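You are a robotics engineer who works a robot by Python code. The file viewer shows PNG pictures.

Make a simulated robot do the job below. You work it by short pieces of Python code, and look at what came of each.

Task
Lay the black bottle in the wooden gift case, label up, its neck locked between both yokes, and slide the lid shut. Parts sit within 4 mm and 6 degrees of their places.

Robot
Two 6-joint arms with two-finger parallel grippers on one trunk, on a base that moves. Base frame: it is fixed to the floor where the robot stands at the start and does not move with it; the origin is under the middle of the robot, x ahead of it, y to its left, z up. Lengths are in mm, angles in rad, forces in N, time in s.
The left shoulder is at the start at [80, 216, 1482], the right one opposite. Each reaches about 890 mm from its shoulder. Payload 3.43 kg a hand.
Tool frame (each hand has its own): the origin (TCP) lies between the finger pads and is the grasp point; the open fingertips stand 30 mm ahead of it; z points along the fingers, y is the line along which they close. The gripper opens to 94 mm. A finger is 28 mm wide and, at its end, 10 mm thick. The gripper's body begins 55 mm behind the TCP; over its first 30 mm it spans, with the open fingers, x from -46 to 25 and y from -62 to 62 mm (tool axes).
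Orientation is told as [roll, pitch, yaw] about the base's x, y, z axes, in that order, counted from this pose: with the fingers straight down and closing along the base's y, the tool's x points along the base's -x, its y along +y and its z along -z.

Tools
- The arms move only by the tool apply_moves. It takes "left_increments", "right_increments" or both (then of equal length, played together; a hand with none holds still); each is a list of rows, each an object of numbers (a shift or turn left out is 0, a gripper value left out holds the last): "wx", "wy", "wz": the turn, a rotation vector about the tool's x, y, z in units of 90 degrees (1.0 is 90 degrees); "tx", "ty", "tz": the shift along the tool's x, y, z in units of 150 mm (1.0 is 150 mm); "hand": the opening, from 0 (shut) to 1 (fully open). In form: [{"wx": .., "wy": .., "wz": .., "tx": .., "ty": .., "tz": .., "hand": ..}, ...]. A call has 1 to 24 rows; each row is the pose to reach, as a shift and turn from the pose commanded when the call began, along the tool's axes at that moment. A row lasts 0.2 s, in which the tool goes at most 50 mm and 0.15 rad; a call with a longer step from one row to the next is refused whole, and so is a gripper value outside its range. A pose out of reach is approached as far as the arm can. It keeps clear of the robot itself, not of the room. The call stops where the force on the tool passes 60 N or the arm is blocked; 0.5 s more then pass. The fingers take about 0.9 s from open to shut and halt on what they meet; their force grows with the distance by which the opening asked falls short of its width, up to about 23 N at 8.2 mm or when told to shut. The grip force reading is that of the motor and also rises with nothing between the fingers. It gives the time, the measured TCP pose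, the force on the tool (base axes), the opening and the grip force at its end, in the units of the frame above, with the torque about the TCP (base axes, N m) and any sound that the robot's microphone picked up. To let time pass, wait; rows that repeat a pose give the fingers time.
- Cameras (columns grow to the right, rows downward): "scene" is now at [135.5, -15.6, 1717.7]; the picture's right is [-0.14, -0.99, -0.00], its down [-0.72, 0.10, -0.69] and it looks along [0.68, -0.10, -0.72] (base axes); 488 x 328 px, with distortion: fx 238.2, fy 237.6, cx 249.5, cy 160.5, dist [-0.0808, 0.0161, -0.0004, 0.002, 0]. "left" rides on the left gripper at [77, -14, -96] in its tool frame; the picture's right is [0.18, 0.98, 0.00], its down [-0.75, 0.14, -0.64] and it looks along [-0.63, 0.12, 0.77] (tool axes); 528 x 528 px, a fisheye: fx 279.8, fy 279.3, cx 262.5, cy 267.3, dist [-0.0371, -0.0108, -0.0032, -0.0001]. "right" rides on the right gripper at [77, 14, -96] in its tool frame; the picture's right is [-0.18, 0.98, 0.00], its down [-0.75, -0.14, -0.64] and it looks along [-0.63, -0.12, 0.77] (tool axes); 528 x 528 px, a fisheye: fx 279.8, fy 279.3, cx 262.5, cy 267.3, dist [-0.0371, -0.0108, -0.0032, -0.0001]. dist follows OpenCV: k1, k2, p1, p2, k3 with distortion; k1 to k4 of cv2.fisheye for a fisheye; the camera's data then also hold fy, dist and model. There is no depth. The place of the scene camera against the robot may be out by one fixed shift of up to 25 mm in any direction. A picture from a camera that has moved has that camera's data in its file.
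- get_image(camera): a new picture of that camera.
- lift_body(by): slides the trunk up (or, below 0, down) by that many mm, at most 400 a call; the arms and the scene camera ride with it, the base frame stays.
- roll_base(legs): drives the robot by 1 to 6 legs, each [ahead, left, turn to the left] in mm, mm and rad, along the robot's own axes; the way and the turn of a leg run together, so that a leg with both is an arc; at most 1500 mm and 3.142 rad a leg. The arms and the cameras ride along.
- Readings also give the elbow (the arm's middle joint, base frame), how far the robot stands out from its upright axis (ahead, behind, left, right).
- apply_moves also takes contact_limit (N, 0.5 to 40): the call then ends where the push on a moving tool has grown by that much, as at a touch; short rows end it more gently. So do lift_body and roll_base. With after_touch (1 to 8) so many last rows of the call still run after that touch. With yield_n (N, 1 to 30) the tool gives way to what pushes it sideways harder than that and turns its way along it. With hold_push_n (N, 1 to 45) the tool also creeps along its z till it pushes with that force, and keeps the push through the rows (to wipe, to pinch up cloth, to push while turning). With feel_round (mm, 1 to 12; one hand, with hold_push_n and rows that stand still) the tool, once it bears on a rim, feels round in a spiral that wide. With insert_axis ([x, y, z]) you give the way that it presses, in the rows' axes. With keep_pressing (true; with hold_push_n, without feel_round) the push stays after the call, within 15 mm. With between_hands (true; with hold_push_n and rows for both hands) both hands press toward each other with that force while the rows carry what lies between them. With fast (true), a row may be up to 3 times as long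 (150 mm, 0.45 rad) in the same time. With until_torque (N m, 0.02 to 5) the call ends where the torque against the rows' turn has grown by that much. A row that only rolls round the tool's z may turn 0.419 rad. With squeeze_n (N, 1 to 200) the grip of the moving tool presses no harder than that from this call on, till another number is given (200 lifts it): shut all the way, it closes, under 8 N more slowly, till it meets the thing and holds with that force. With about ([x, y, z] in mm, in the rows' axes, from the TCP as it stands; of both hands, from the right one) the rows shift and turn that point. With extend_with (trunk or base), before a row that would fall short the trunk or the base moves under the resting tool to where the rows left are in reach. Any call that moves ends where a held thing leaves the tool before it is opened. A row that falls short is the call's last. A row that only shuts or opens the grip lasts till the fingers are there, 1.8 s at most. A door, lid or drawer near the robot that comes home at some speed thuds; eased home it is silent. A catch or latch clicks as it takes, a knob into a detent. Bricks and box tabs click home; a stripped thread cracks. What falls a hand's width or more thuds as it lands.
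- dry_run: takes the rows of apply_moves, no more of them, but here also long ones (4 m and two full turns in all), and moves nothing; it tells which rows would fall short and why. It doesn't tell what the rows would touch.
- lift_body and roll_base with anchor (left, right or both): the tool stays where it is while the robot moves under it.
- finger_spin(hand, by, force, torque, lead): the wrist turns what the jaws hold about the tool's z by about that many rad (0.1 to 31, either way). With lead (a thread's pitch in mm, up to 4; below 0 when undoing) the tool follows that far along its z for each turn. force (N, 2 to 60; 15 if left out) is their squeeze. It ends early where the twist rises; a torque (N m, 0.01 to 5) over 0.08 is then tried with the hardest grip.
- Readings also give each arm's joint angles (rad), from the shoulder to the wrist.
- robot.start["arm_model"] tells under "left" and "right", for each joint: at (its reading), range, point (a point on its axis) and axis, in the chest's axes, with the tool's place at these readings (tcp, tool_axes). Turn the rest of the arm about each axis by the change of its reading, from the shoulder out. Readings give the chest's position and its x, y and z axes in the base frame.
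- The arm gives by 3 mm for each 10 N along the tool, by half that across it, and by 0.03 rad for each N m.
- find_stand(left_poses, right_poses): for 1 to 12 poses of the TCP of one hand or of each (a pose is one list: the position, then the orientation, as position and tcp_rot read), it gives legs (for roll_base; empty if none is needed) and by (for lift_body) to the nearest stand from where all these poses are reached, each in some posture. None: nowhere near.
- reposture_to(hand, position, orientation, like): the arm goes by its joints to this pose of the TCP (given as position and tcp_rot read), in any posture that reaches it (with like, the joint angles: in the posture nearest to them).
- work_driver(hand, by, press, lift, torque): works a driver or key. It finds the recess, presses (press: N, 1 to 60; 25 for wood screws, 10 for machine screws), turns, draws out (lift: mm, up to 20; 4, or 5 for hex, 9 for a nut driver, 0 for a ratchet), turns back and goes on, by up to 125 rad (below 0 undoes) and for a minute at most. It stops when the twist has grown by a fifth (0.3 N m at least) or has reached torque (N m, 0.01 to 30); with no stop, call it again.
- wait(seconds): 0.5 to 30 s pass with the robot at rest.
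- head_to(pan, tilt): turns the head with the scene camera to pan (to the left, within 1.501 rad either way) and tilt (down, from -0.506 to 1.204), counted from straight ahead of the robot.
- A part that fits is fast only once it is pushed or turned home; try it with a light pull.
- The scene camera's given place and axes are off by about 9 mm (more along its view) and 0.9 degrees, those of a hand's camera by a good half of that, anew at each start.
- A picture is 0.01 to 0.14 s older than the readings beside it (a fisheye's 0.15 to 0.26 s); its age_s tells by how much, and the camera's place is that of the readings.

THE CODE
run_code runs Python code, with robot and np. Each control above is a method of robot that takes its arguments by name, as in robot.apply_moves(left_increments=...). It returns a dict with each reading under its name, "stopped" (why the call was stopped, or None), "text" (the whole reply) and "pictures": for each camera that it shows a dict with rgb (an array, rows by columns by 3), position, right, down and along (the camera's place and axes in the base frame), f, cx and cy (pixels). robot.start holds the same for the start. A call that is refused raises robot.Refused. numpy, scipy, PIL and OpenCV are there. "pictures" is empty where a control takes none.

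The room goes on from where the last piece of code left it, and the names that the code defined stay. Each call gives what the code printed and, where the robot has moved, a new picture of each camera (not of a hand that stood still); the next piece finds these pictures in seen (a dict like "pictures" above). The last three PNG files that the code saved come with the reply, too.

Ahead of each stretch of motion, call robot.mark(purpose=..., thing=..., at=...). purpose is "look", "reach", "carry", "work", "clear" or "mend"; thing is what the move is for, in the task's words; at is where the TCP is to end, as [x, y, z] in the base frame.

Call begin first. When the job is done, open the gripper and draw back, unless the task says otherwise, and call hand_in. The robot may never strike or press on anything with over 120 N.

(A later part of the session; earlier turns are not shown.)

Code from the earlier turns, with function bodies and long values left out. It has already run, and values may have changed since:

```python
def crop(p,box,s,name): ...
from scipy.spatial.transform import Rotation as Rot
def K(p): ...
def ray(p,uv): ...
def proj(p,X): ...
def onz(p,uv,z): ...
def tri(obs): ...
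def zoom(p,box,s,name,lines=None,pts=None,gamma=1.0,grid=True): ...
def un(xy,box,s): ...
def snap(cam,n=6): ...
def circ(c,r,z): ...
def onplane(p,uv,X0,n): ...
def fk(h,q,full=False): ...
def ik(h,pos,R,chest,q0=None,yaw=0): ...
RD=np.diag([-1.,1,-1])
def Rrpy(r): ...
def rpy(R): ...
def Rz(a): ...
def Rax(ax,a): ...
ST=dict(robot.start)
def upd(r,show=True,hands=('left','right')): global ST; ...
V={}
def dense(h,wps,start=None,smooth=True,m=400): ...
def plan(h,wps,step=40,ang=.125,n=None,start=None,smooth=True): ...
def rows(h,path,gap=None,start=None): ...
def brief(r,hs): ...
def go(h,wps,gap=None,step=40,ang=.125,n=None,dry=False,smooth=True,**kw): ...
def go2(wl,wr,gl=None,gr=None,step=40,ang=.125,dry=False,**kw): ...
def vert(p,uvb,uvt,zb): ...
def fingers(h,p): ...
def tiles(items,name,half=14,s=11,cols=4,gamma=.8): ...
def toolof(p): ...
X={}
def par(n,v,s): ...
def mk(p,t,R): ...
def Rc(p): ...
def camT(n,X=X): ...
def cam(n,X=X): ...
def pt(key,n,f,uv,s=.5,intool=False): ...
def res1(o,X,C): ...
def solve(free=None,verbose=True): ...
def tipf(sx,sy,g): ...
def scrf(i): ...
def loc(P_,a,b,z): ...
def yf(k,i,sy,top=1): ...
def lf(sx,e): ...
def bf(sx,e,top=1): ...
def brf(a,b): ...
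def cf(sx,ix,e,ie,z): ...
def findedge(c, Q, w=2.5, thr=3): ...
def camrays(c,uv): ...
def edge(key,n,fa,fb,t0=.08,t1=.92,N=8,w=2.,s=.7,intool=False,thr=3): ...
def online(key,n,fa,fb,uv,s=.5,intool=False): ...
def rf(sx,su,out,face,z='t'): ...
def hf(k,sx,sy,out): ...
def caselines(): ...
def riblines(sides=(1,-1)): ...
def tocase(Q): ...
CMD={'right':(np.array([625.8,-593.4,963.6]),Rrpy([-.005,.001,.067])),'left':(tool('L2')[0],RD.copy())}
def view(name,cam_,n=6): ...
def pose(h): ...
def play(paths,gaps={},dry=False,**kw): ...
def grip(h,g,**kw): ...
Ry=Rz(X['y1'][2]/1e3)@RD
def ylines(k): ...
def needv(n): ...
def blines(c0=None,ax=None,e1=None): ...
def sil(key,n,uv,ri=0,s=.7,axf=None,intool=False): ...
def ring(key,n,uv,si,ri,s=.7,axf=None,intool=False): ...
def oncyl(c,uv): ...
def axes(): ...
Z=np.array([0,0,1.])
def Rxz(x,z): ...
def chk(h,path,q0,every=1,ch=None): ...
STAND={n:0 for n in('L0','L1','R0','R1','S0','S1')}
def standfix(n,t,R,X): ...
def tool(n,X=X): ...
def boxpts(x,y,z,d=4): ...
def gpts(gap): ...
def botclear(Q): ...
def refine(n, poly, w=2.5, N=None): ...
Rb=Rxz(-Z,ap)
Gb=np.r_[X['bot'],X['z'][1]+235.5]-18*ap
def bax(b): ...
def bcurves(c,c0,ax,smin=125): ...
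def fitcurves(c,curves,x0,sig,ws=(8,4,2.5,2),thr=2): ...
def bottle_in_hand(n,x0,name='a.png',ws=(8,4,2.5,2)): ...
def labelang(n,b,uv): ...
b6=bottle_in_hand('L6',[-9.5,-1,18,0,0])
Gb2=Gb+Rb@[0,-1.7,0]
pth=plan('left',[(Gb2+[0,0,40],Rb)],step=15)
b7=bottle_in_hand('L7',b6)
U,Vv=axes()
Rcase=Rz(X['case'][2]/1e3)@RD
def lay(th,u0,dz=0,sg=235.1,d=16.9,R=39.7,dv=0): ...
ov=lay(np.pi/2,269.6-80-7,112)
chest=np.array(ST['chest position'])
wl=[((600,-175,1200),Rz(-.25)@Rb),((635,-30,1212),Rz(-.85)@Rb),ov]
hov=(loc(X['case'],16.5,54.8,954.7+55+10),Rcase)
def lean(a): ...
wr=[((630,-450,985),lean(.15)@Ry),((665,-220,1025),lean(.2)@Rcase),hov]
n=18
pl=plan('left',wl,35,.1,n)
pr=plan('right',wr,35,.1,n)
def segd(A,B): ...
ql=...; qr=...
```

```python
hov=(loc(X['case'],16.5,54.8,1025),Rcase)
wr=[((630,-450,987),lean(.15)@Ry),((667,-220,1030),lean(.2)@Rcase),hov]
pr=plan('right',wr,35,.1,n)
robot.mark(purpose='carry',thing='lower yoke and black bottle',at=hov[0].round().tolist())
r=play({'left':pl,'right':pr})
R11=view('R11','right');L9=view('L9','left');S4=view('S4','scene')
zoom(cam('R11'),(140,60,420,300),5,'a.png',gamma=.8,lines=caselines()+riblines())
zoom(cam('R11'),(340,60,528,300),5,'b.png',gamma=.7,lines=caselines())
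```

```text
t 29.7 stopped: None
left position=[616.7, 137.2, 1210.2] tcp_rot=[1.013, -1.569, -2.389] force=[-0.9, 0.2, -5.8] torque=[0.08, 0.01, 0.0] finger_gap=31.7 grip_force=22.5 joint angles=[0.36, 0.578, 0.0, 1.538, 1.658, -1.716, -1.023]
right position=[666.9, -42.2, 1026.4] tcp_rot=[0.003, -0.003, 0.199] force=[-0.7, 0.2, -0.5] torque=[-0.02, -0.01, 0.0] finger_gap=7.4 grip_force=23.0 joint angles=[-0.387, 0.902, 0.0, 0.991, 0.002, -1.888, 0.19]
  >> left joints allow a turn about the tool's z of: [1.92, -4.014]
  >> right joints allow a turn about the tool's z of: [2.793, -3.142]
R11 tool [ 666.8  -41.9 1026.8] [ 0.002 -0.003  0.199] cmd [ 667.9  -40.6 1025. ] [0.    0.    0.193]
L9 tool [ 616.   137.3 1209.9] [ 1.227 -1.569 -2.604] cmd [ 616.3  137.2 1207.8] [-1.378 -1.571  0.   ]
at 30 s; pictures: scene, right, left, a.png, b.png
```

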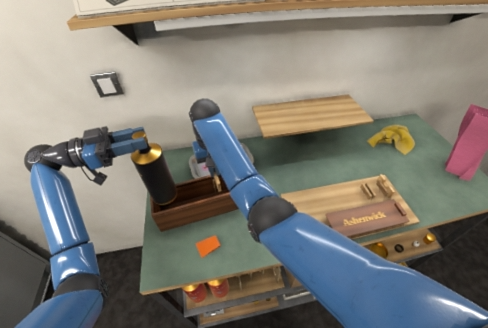

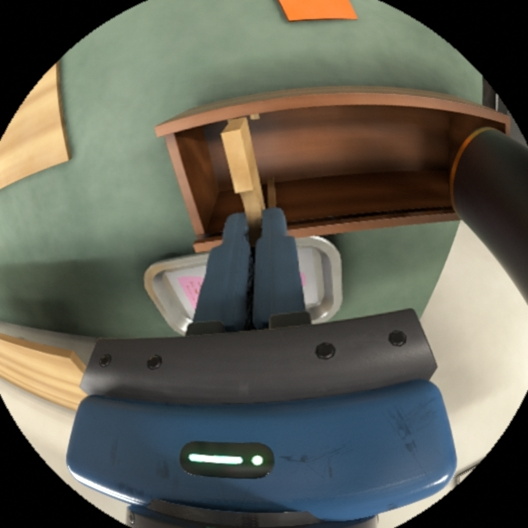

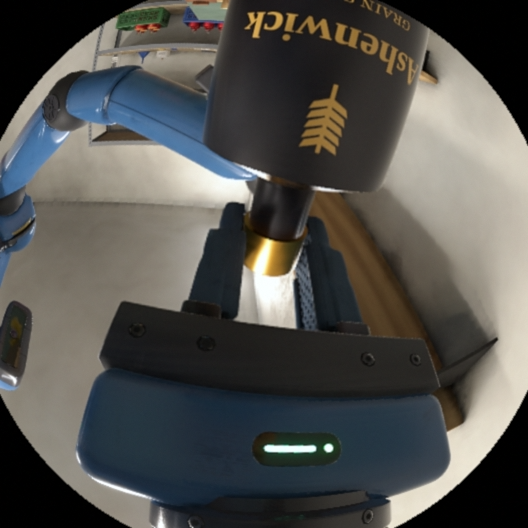

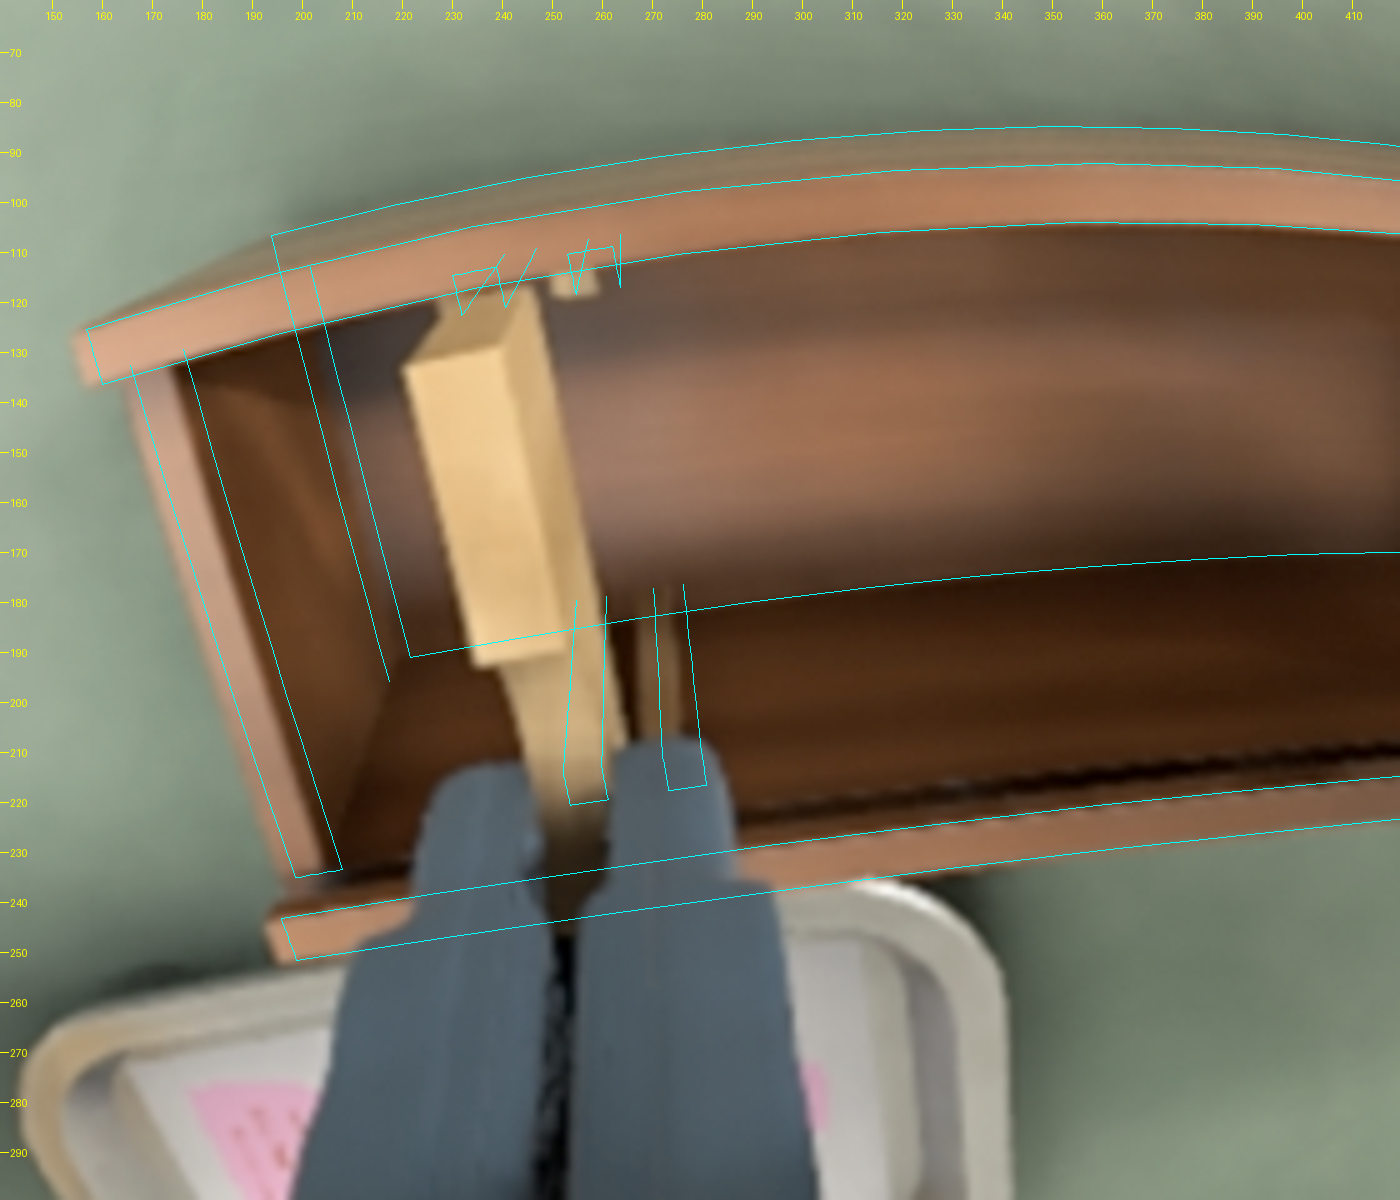

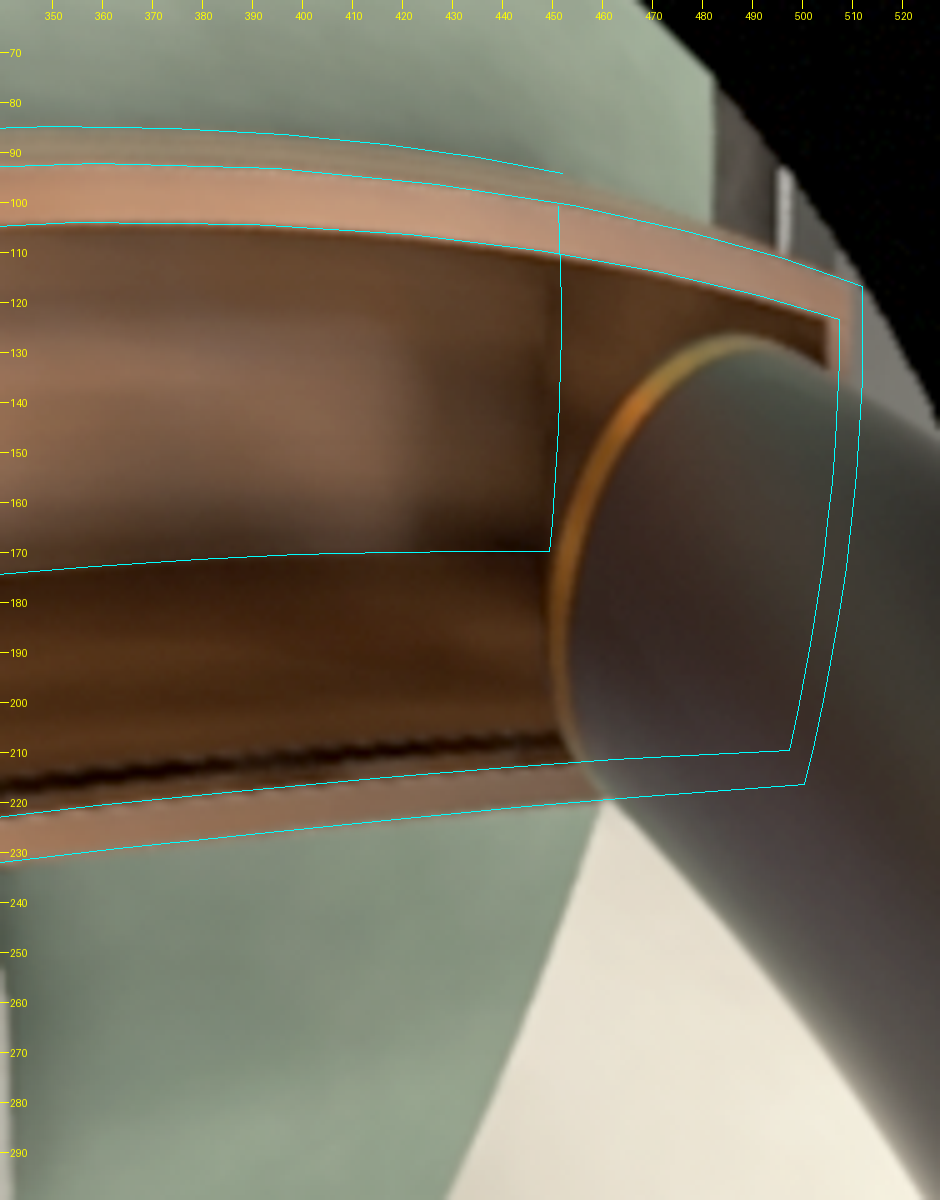

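```python
def seg(A,B,t0,t1,N): return A+np.linspace(t0,t1,N)[:,None]*(B-A)
def C_(*a): return cf(*a)(X)
EDG={'no':((-1,0,0,0,'r'),(-1,0,1,0,'r')),'ni':((-1,1,0,0,'r'),(-1,1,1,1,'r')),'fo':((1,0,0,0,'r'),(1,0,1,0,'r')),'fi':((1,1,0,0,'r'),(1,1,1,1,'r')),
 'eo':((-1,1,0,0,'e'),(1,1,0,0,'e')),'ei':((-1,1,0,1,'e'),(1,1,0,1,'e')),'li':((-1,1,1,1,'r'),(1,1,1,1,'r')),'lo':((-1,0,1,0,'r'),(1,0,1,0,'r')),
 'ne':((-1,0,0,0,'r'),(-1,1,0,0,'r')),'fe':((1,0,0,0,'r'),(1,1,0,0,'r')),'nb':((-1,0,0,0,'t'),(-1,0,1,0,'t')),'ff':((1,1,0,1,'f'),(1,1,1,1,'f'))}
def in_case(n,spec,ws=(4,2.5,2,1.5),x0=None):
    c=cam(n); t,R=tool(n); Ls=[seg(C_(*EDG[k][0]),C_(*EDG[k][1]),a,b,N) for k,a,b,N in spec]
    def T(x): return t+x[:3],Rot.from_rotvec(x[3:]/1e3).as_matrix()
    def curves(x):
        t2,Q=T(x); return [(L-t2)@Q+t for L in Ls]
    x=fitcurves(c,curves,np.zeros(6) if x0 is None else x0,np.array([3,3,3,3,3,3.]),ws)
    t2,Q=T(x); cT=camT(n); V[n]['cc']=mk(c,t2+Q@R@cT['position'],Q@R@cT['R']); V[n]['tc']=(t2,Q@R)
    print('tool in case',tocase(t2).round(1),'rot mrad (case axes)',(1e3*Rot.from_matrix(Rz(X['case'][2]/1e3).T@Q@R@RD.T).as_rotvec()).round(0))
    return t2,Q@R
specR=[('no',.02,.14,4),('no',.3,.9,8),('ni',.05,.14,4),('ni',.28,.95,10),('fo',.01,.06,3),('fo',.42,.78,6),('fi',.33,.75,6),('eo',.1,.9,6),('ei',.1,.9,6),('ne',.25,.75,3),('fe',.25,.75,3),('li',.02,.1,3),('nb',.1,.9,6)]
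t11,Q11=in_case('R11',specR)
def ypt(y,a,b,h):  # yoke point in tool frame; y=(x,y,z of bottom centre, rx,ry,rz)
    return y[:3]+Rot.from_rotvec(y[3:]).apply([a,b,-h])
def ycurves(y):
    Lh,H,T,Nh=X['yk'][0]/2,X['yk'][1],X['yk'][2]/2,X['yk'][3]/2; f=lambda *a:ypt(y,*a)
    return [seg(f(Lh,-T,H),f(Lh,T,H),.2,.8,4),seg(f(Nh,-T,H),f(Nh,T,H),.1,.8,4),seg(f(Lh,-T,H),f(Nh,-T,H),.1,.9,6),seg(f(Lh,T,H),f(Nh,T,H),.1,.9,6),seg(f(Lh,T,0),f(-10,T,0),.1,.9,8),seg(f(Lh,-T,0),f(Lh,-T,H),.35,.85,4),seg(f(Lh,-T,0),f(Lh,T,0),.2,.8,4)]
y7=fitcurves(camT('R7'),ycurves,[16.5,0,54,0,0,0],np.array([2,.5,2,.005,.005,.005]),(3,2,1.5))
y11=fitcurves(camT('R11'),lambda y:ycurves(y)[:-1],y7,np.array([2,.5,2,.005,.005,.005]),(2,1.5))
def yreport(t,Q,y):
    for nm,a,h in(('near bot',1,0),('far bot',-1,0),('near top',1,1),('far top',-1,1)): print(nm,tocase(t+Q@ypt(y,a*X['yk'][0]/2,0,h*X['yk'][1])).round(1))
yreport(t11,Q11,y11); print('half inner',X['cd'][0]/2-X['cd'][2])
zoom(R11['cc'],(140,95,300,260),8,'a.png',gamma=.8,lines=caselines()[:2]+riblines()+[L@Q11.T+t11 for L in ycurves(y11)])
```

```text
fit [-0.518  2.606  0.306 -0.007  2.511  1.568] rms px 0.35 73 sd [0.194 0.329 0.306 2.298 1.976 0.952]
tool in case [  15.2   56.4 1027.1] rot mrad (case axes) [ 3. -1.  7.]
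fit [17.654  0.02  52.354 -0.004  0.005  0.01 ] rms px 0.50 42 sd [0.22  0.193 0.606 0.004 0.005 0.006]
fit [17.643 -0.014 52.402 -0.002  0.006  0.006] rms px 0.18 38 sd [0.237 0.137 0.562 0.003 0.005 0.004]
near bot [-44.9  56.3 974.9]
far bot [ 40.1  56.5 974.5]
near top [ -44.7   56.1 1014.2]
far top [  40.3   56.3 1013.7]
half inner 42.698906943369444
at 30 s; pictures: a.png
```

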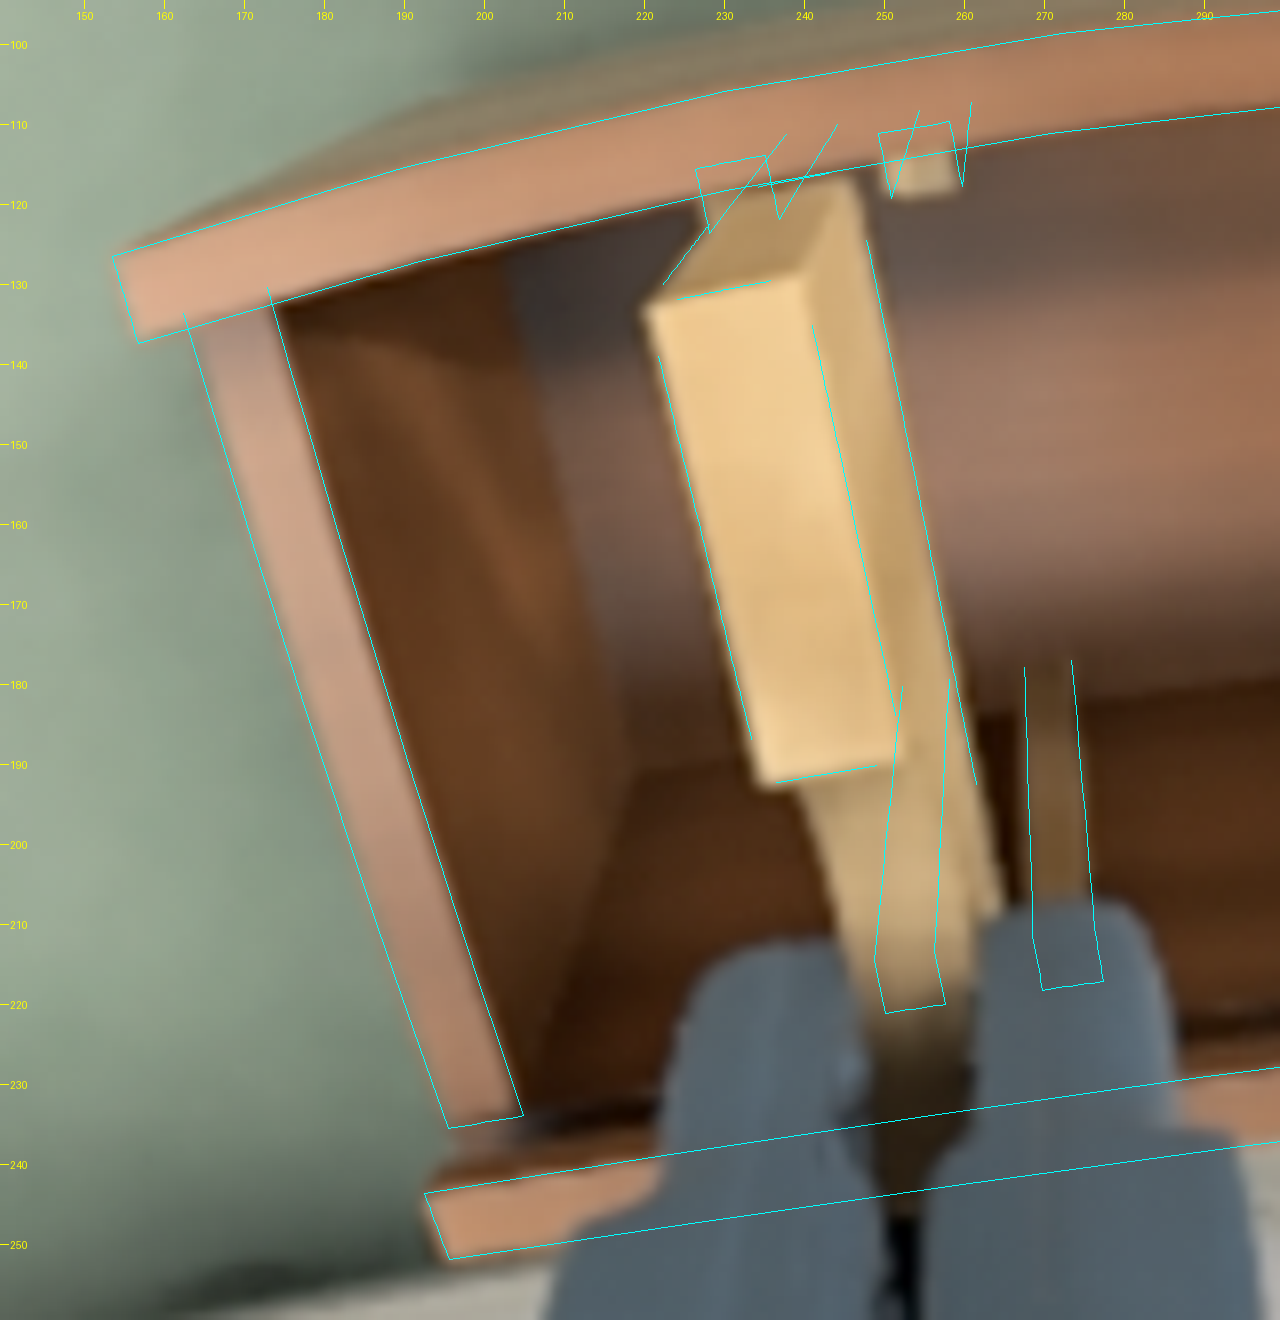

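```python
def shift(h,dv=0,du=0,dz=0,rot=None):
    p,R=CMD[h]; Q=np.eye(3) if rot is None else Rot.from_rotvec(rot[0]*Vv+rot[1]*U+rot[2]*Z).as_matrix()
    return (p+dv*Vv+du*U+dz*Z,Q@R)
robot.mark(purpose='carry',thing='lower yoke',at=loc(X['case'],17.6,53,913).round().tolist())
r=go('right',[shift('right',2.4,-1.6,-16.5)],step=10)
R12=view('R12','right')
t12,Q12=in_case('R12',specR); yreport(t12,Q12,y11)
zoom(R12['cc'],(200,100,290,160),12,'a.png',gamma=.8)
```

```text
t 30.8 stopped: None
right position=[669.9, -42.9, 1010.3] tcp_rot=[0.002, 0.0, 0.192] force=[-0.3, 0.2, -1.4] torque=[0.0, 0.02, 0.03] finger_gap=7.4 grip_force=23.1 joint angles=[-0.384, 0.901, 0.0, 0.944, 0.002, -1.843, 0.194]
  >> right joints allow a turn about the tool's z of: [2.793, -3.142]
R12 tool [ 670.2  -43.  1010.8] [ 0.002 -0.     0.192] cmd [ 670.5  -41.7 1008.5] [0.    0.    0.193]
fit [-1.652  3.166  0.583  0.188  1.73   1.823] rms px 0.32 69 sd [0.158 0.302 0.3   2.325 1.802 0.919]
tool in case [  17.3   55.4 1011.4] rot mrad (case axes) [2. 2. 1.]
near bot [-43.   55.7 959.4]
far bot [ 42.1  55.3 958.7]
near top [-42.7  55.5 998.7]
far top [ 42.4  55.1 998. ]
at 31 s; pictures: scene, right, left, a.png
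```

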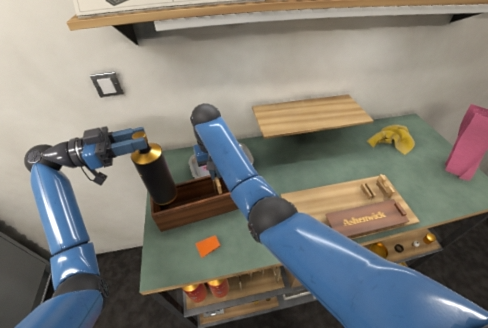

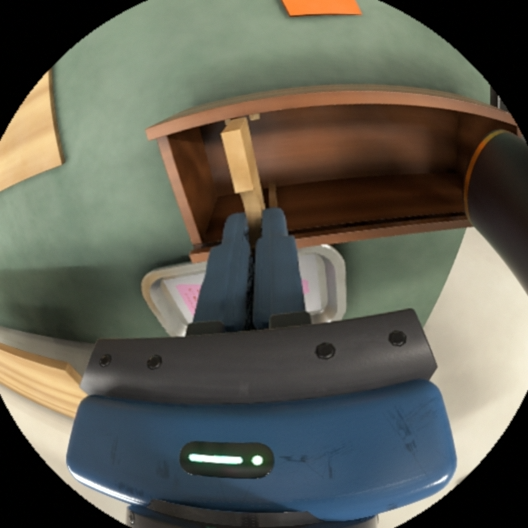

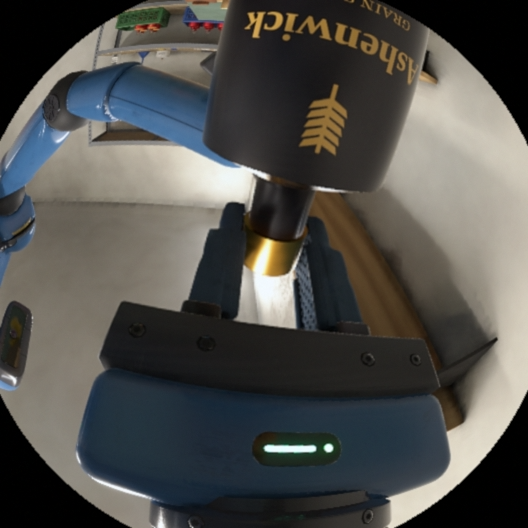

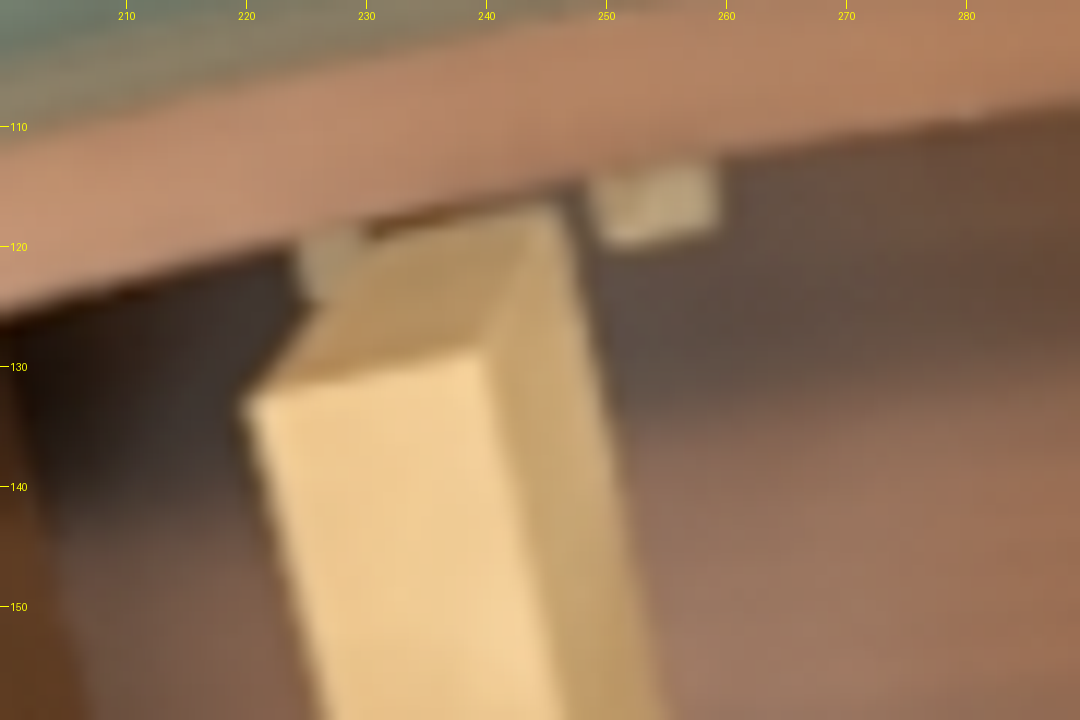

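```python
r=go('right',[shift('right',.5,-.6,-2),shift('right',.5,-.6,-40)],step=4,smooth=False,contact_limit=4)
R13=view('R13','right')
zoom(R13,(140,95,300,260),7,'a.png',gamma=.8)
```

```text
t 33.5 stopped: None
right position=[668.9, -42.1, 969.5] tcp_rot=[0.002, 0.0, 0.192] force=[0.9, -0.8, 0.7] torque=[-0.02, -0.03, -0.04] finger_gap=7.4 grip_force=22.7 joint angles=[-0.384, 0.887, 0.0, 0.845, 0.002, -1.728, 0.194]
  >> right joints allow a turn about the tool's z of: [2.793, -3.142]
R13 tool [668.9 -42.4 969.4] [0.002 0.    0.192] cmd [671.1 -42.2 968.5] [0.    0.    0.193]
at 34 s; pictures: scene, right, a.png
```

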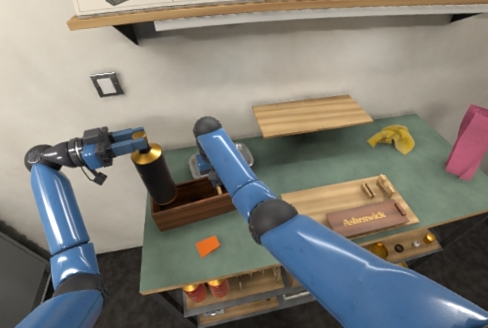

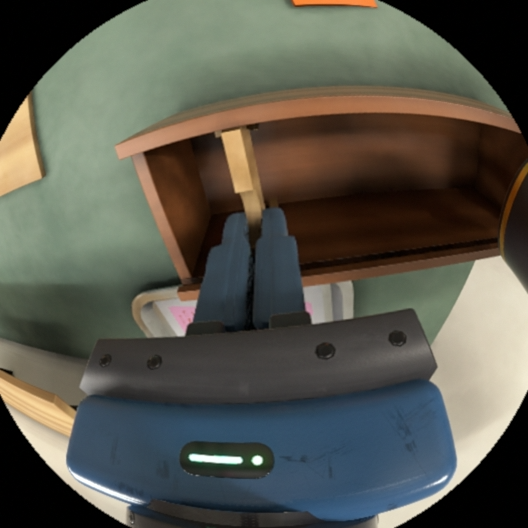

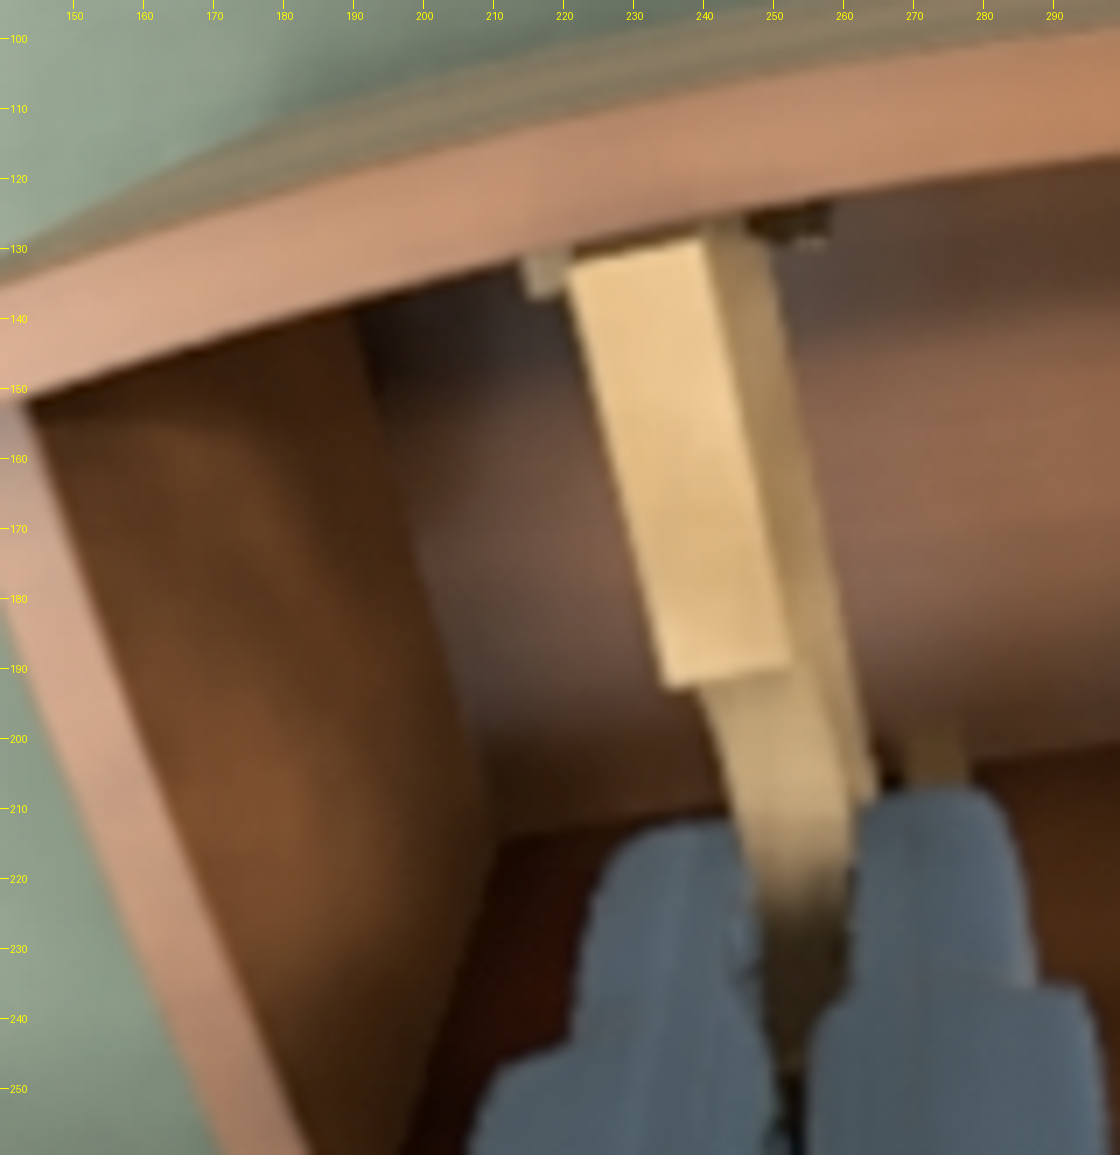

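```python
pth=plan('right',[shift('right',0,0,-48)],step=5)+[shift('right',0,0,-48-2*i) for i in range(1,9)]
r=play({'right':pth},contact_limit=4)
R14=view('R14','right')
spec14=[('no',.02,.5,10),('ni',.05,.5,10),('fo',.42,.7,6),('fi',.33,.7,6),('eo',.1,.9,6),('ei',.1,.9,6),('ne',.25,.75,3)]
t14,Q14=in_case('R14',spec14,ws=(6,4,2.5,2),x0=[-1,3,.5,0,0,0]); yreport(t14,Q14,y11)
zoom(R14['cc'],(20,90,320,340),4,'a.png',gamma=.7,lines=caselines()[:3])
```

```text
t 37.9 stopped: stopped in row 19 (right hand): the force on the tool changed by as much as was asked; the commanded pose now lies on the row's line, as far along as the tool got
right position=[669.5, -42.3, 910.5] tcp_rot=[0.002, 0.0, 0.192] force=[1.5, -0.3, -0.6] torque=[0.01, 0.01, -0.01] finger_gap=7.4 grip_force=23.2 joint angles=[-0.384, 0.902, 0.0, 0.625, 0.002, -1.525, 0.194]
  >> right joints allow a turn about the tool's z of: [2.793, -3.142]
  >> stopped in row 19 (right hand): the force on the tool changed by as much as was asked; the commanded pose now lies on the row's line, as far along as the tool got
R14 tool [669.7 -42.4 910.9] [ 0.002 -0.     0.193] cmd [669.5 -42.3 910.5] [ 0.002 -0.     0.192]
fit [-1.109  2.655  0.938 -8.698 -0.164 -0.471] rms px 0.54 48 sd [0.198 0.343 0.3   2.868 2.395 1.387]
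tool in case [ 17.4  55.4 911.9] rot mrad (case axes) [-6.  1. -1.]
near bot [-42.8  55.4 859.8]
far bot [ 42.2  54.8 859.2]
near top [-42.6  55.5 899.1]
far top [ 42.5  55.  898.5]
at 38 s; pictures: scene, right, a.png
```

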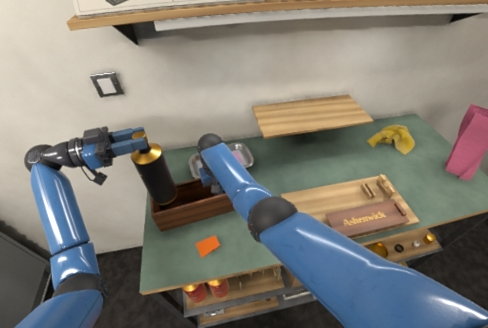

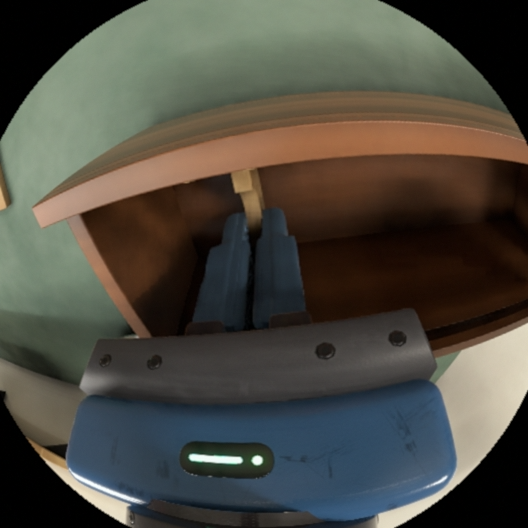

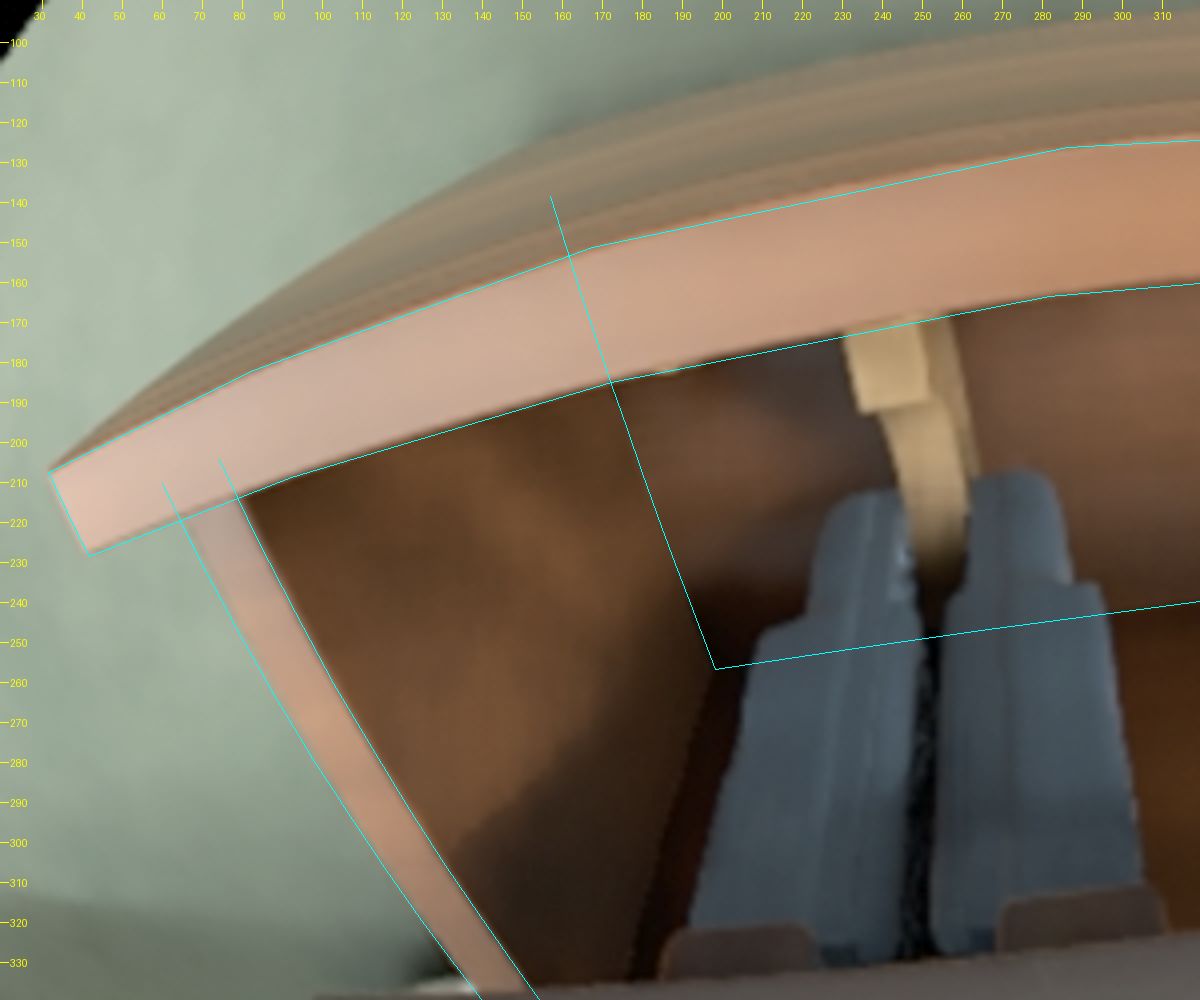

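```python
def bottle_world(n,x0,curves,name=None,box=(340,60,528,300),ws=(5,3,2)):
    c=V[n]['cc']
    def cv(x):
        c0=loc(X['case'],x[0],x[1],x[2]); ax=Rot.from_rotvec(x[3]*Vv+x[4]*U).apply(Z); return curves(c,c0,ax)
    x=fitcurves(c,cv,x0,np.array([3,3,1.5,.006,.006]),ws)
    if name: zoom(c,box,5,name,gamma=.7,lines=cv(x)+caselines()[:1])
    return x
def basecurves(c,c0,ax,smax=35):
    r=39.7; w=c['position']-c0; w=w-ax*(w@ax); D=np.linalg.norm(w); e1=w/D; e2=np.cross(ax,e1); a=np.arccos(r/D); t=np.linspace(-1.3,1.3,14)[:,None]
    return [c0+r*(np.cos(a)*e1+sg*np.sin(a)*e2)+np.linspace(6,smax,6)[:,None]*ax for sg in(1,-1)]+[c0+r*(np.cos(t)*e1+np.sin(t)*e2)]
bw11=bottle_world('R11',[0,224,975,0,0],basecurves,'a.png'); bw12=bottle_world('R12',[0,224,975,0,0],basecurves)
CMD['right']=(np.array([671.1,-42.2,910.]),Rcase)
wait_r=(loc(X['case'],-20,-135,1012),lean(.05)@Rcase)
wr=[shift('right',0,0,60),shift('right',0,-5,92),wait_r]
d=go('right',wr,dry=True)
robot.mark(purpose='clear',thing='lower yoke',at=wait_r[0].round().tolist())
pth=[CMD['right']]*3+plan('right',wr,step=35)
print(np.array([tocase(p) for p,R in pth]).round())
```

```text
fit [  0.724 224.755 978.476  -0.002   0.002] rms px 0.53 29 sd [0.198 0.239 0.002 0.006 0.006]
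fit [ -0.023 223.872 979.64   -0.002   0.001] rms px 0.62 25 sd [0.34  0.594 0.814 0.006 0.006]
9 rows; every row is in reach
[[  19.   53.  910.]
 [  19.   53.  910.]
 [  19.   53.  910.]
 [  19.   53.  926.]
 [  19.   53.  957.]
 [  20.   51.  988.]
 [  16.   32. 1006.]
 [  10.    2. 1009.]
 [   4.  -29. 1011.]
 [  -3.  -59. 1011.]
 [ -10.  -89. 1012.]
 [ -17. -120. 1012.]
 [ -20. -135. 1012.]]
at 38 s; pictures: scene, a.png
```

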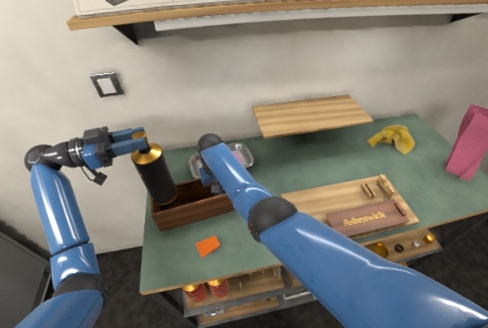

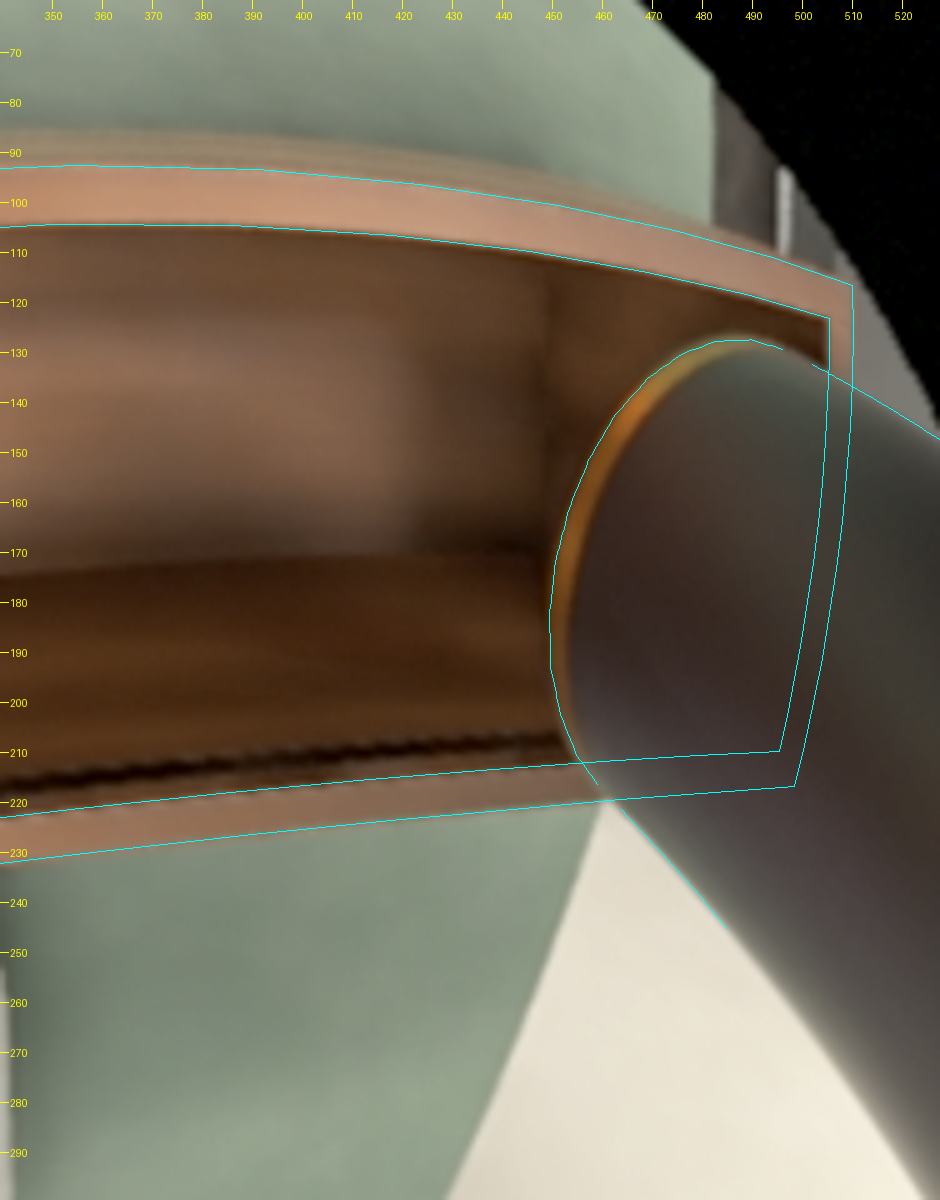

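```python
wait_r=(loc(X['case'],-20,-118,1015),lean(.05)@Rcase)
wr=[shift('right',0,0,60),shift('right',0,-5,92),wait_r]
r=grip('right',24)
r=go('right',wr,step=35)
R15=view('R15','right')
zoom(cam('R15'),(330,110,528,300),6,'a.png',gamma=.7,lines=caselines())
```

```text
t 39.6 stopped: None
right position=[669.2, -42.7, 910.5] tcp_rot=[0.002, 0.0, 0.192] force=[0.1, -0.8, 0.0] torque=[-0.03, 0.01, -0.01] finger_gap=24.7 grip_force=0.2 joint angles=[-0.384, 0.901, 0.0, 0.628, 0.002, -1.527, 0.192]
  >> right joints allow a turn about the tool's z of: [2.793, -3.142]
t 41.9 stopped: None
right position=[664.0, -219.5, 1016.6] tcp_rot=[-0.004, -0.044, 0.194] force=[0.3, 0.3, 0.8] torque=[0.02, 0.0, -0.02] finger_gap=24.7 grip_force=0.1 joint angles=[-0.099, 0.712, 0.0, 1.325, 0.0, -1.991, -0.093]
  >> right joints allow a turn about the tool's z of: [2.967, -2.793]
R15 tool [ 663.8 -218.7 1016.6] [-0.005 -0.045  0.195] cmd [ 665.2 -217.2 1015. ] [-0.01  -0.049  0.193]
at 42 s; pictures: scene, right, a.png
```

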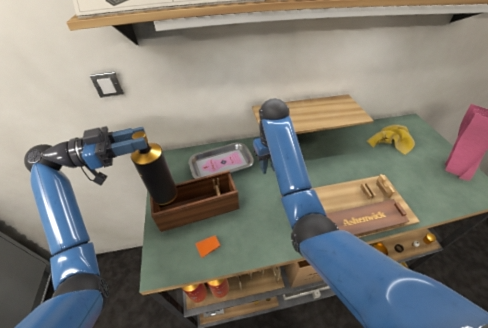

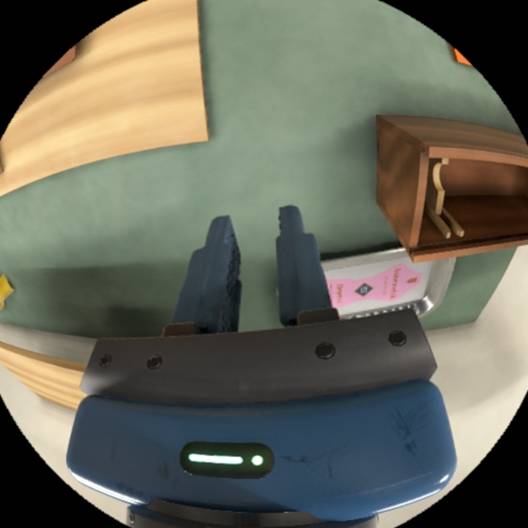

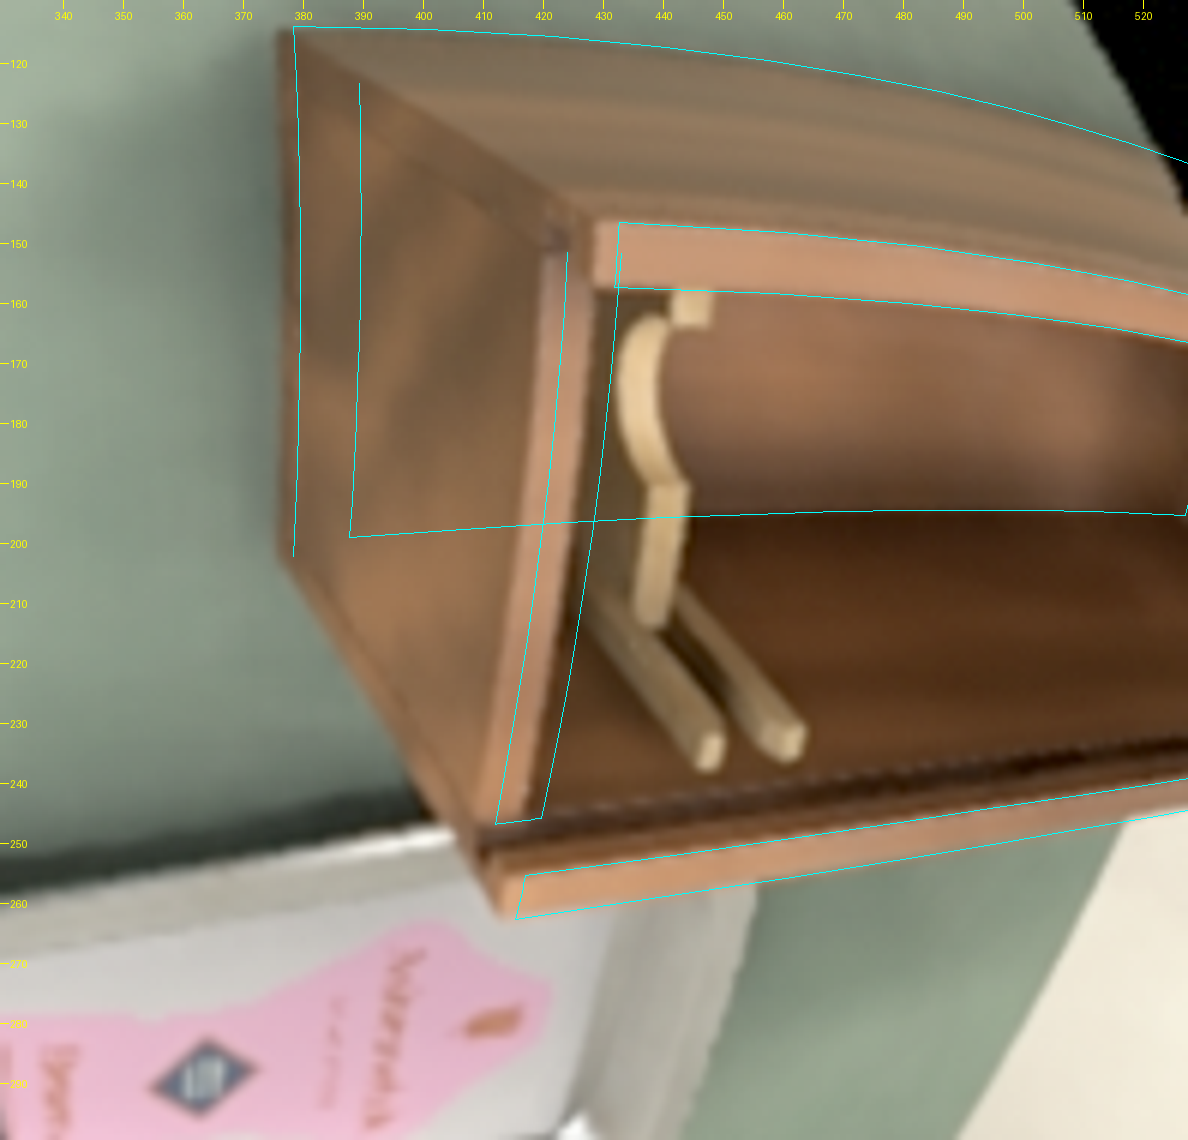

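```python
spec15=[('no',.02,.5,8),('ni',.14,.5,8),('fo',.2,.55,6),('fi',.02,.55,8),('eo',.15,.9,6),('ei',.2,.9,6),('ne',.25,.75,3),('fe',.25,.75,3),('nb',.03,.8,8),('ff',.3,.8,6)]
t15,Q15=in_case('R15',spec15,x0=[-1,3,0,0,0,0],ws=(2.5,2,1.5))
def add_edges(n,spec,s=.8):
    needv(n); c=V[n]['cc']
    for i,(k,a,b,N) in enumerate(spec):
        uv=findedge(c,seg(C_(*EDG[k][0]),C_(*EDG[k][1]),a,b,N),1.5,2)
        if len(uv): online((k,i),n,cf(*EDG[k][0]),cf(*EDG[k][1]),uv,s)
for n,sp in(('R11',specR),('R12',specR),('R14',spec14),('R15',spec15)): add_edges(n,sp)
pt('nb0','R15',cf(-1,0,0,0,'t'),(375.6,114),.7);pt('fb0','R15',cf(1,0,0,0,'t'),(375.6,202.3),1)
solve()
U,Vv=axes(); Rcase=Rz(X['case'][2]/1e3)@RD
print([(k,X[k].round(1)) for k in('vR11','vR12','vR14','vR15')])
print(tocase(CMD['left'][0]),tocase(tool('L9')[0]))
```

```text
fit [-0.203  2.913  0.474  1.556  1.709  2.752] rms px 0.44 64 sd [0.421 0.281 0.66  2.793 1.963 2.121]
tool in case [ -21.3 -116.4 1017.1] rot mrad (case axes) [ -3. -44.   4.]
cost 147.34186909185573 900
mleft [ 4.72 -4.57 -5.99 13.91 -5.92 -9.21] +- [0.4 0.2 0.6 1.2 1.7 1.2]
mright [ 2.11  3.48 -3.63  5.33 14.48 -7.61] +- [0.4 0.2 0.6 1.1 1.3 1.2]
mscene [  3.96  -6.63 -13.02   6.67  -0.78  -4.16] +- [6.8 5.8 5.8 5.9 7.3 4.6]
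tip [13.41 29.91  0.9 ] +- [0.2 0.8 0.2]
scr [ 23.43 -63.98  21.86  39.9 ] +- [0.5 0.7 0.2 0.3]
z [852.52 858.72] +- [1.4 0.9]
yk [84.99 39.3   7.92 29.31 20.72] +- [0.3 0.5 0.1 0.2 0.8]
y1 [ 602.41 -591.1    57.53] +- [0.9 0.7 3. ]
y2 [ 606.58 -661.13   56.55] +- [1.  0.8 3.3]
lid [ 501.48 -666.     58.17] +- [1.  0.8 2.5]
ld [ 92.48 268.71 877.11  48.75  12.67  11.94   2.38] +- [0.5 1.1 1.  0.4 0.3 0.6 0.3]
brd [ 674.14 -706.89   58.6 ] +- [1.1 0.9 2.1]
bd [219.29 440.21] +- [0.8 0.9]
case [ 662.63 -100.03  191.04] +- [0.6 0.4 1.2]
cd [101.23 277.59   7.8  954.69 942.84 860.22] +- [0.3 0.8 0.1 0.8 0.8 1.3]
rb [ 54.8   9.6   6.    6.  934.5] +- [1.  0.5 0.5 0.5 2. ]
hd [60.16  4.5   8.  ] +- [0.6 3.5 3.5]
bot [ 592.76 -330.44] +- [0.6 0.6]
bt [ 39.58 183.88 202.29  13.34 222.94  15.42 244.57] +- [0.1 0.8 0.9 0.2 0.8 0.2 0.9]
s0 [ 0.15  0.9  -1.04] +- [0.7 1.1 1.5]
s1 [ 0.06 -0.07  0.55] +- [0.7 1.1 1.3]
s2 [ 1.36 -1.48 -0.45] +- [0.6 0.8 1. ]
s3 [ 0.61 -1.51 -1.44] +- [0.7 0.9 1.2]
  big (('tip', -1, 1), 'R2') [0.5 1.5]
  big ('fl1', 'L2') [-0.2  2. ]
  big ('bs', 'L2') [-0.6 -1.1 -1.6 -1.4]
  big ('bsh', 'L4') [ 0.1 -1.  -0.   1.4]
  big (('fe', 7), 'R15') [-1.7  0.3  0.2]
[('vR11', array([ 0.2,  0.2,  0.1,  0.2,  0.2, -0.3])), ('vR12', array([-0.8,  0.6,  0.2,  0.4,  0.2, -0.1])), ('vR14', array([-0.1, -0.4, -0.1, -0.7,  0.2,  0. ])), ('vR15', array([0.2, 0.2, 0.5, 0.2, 0.1, 0.4]))]
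[  -0.454  241.754 1207.843] [  -0.719  241.88  1209.934]
at 42 s; pictures: none, as the robot has not moved
```

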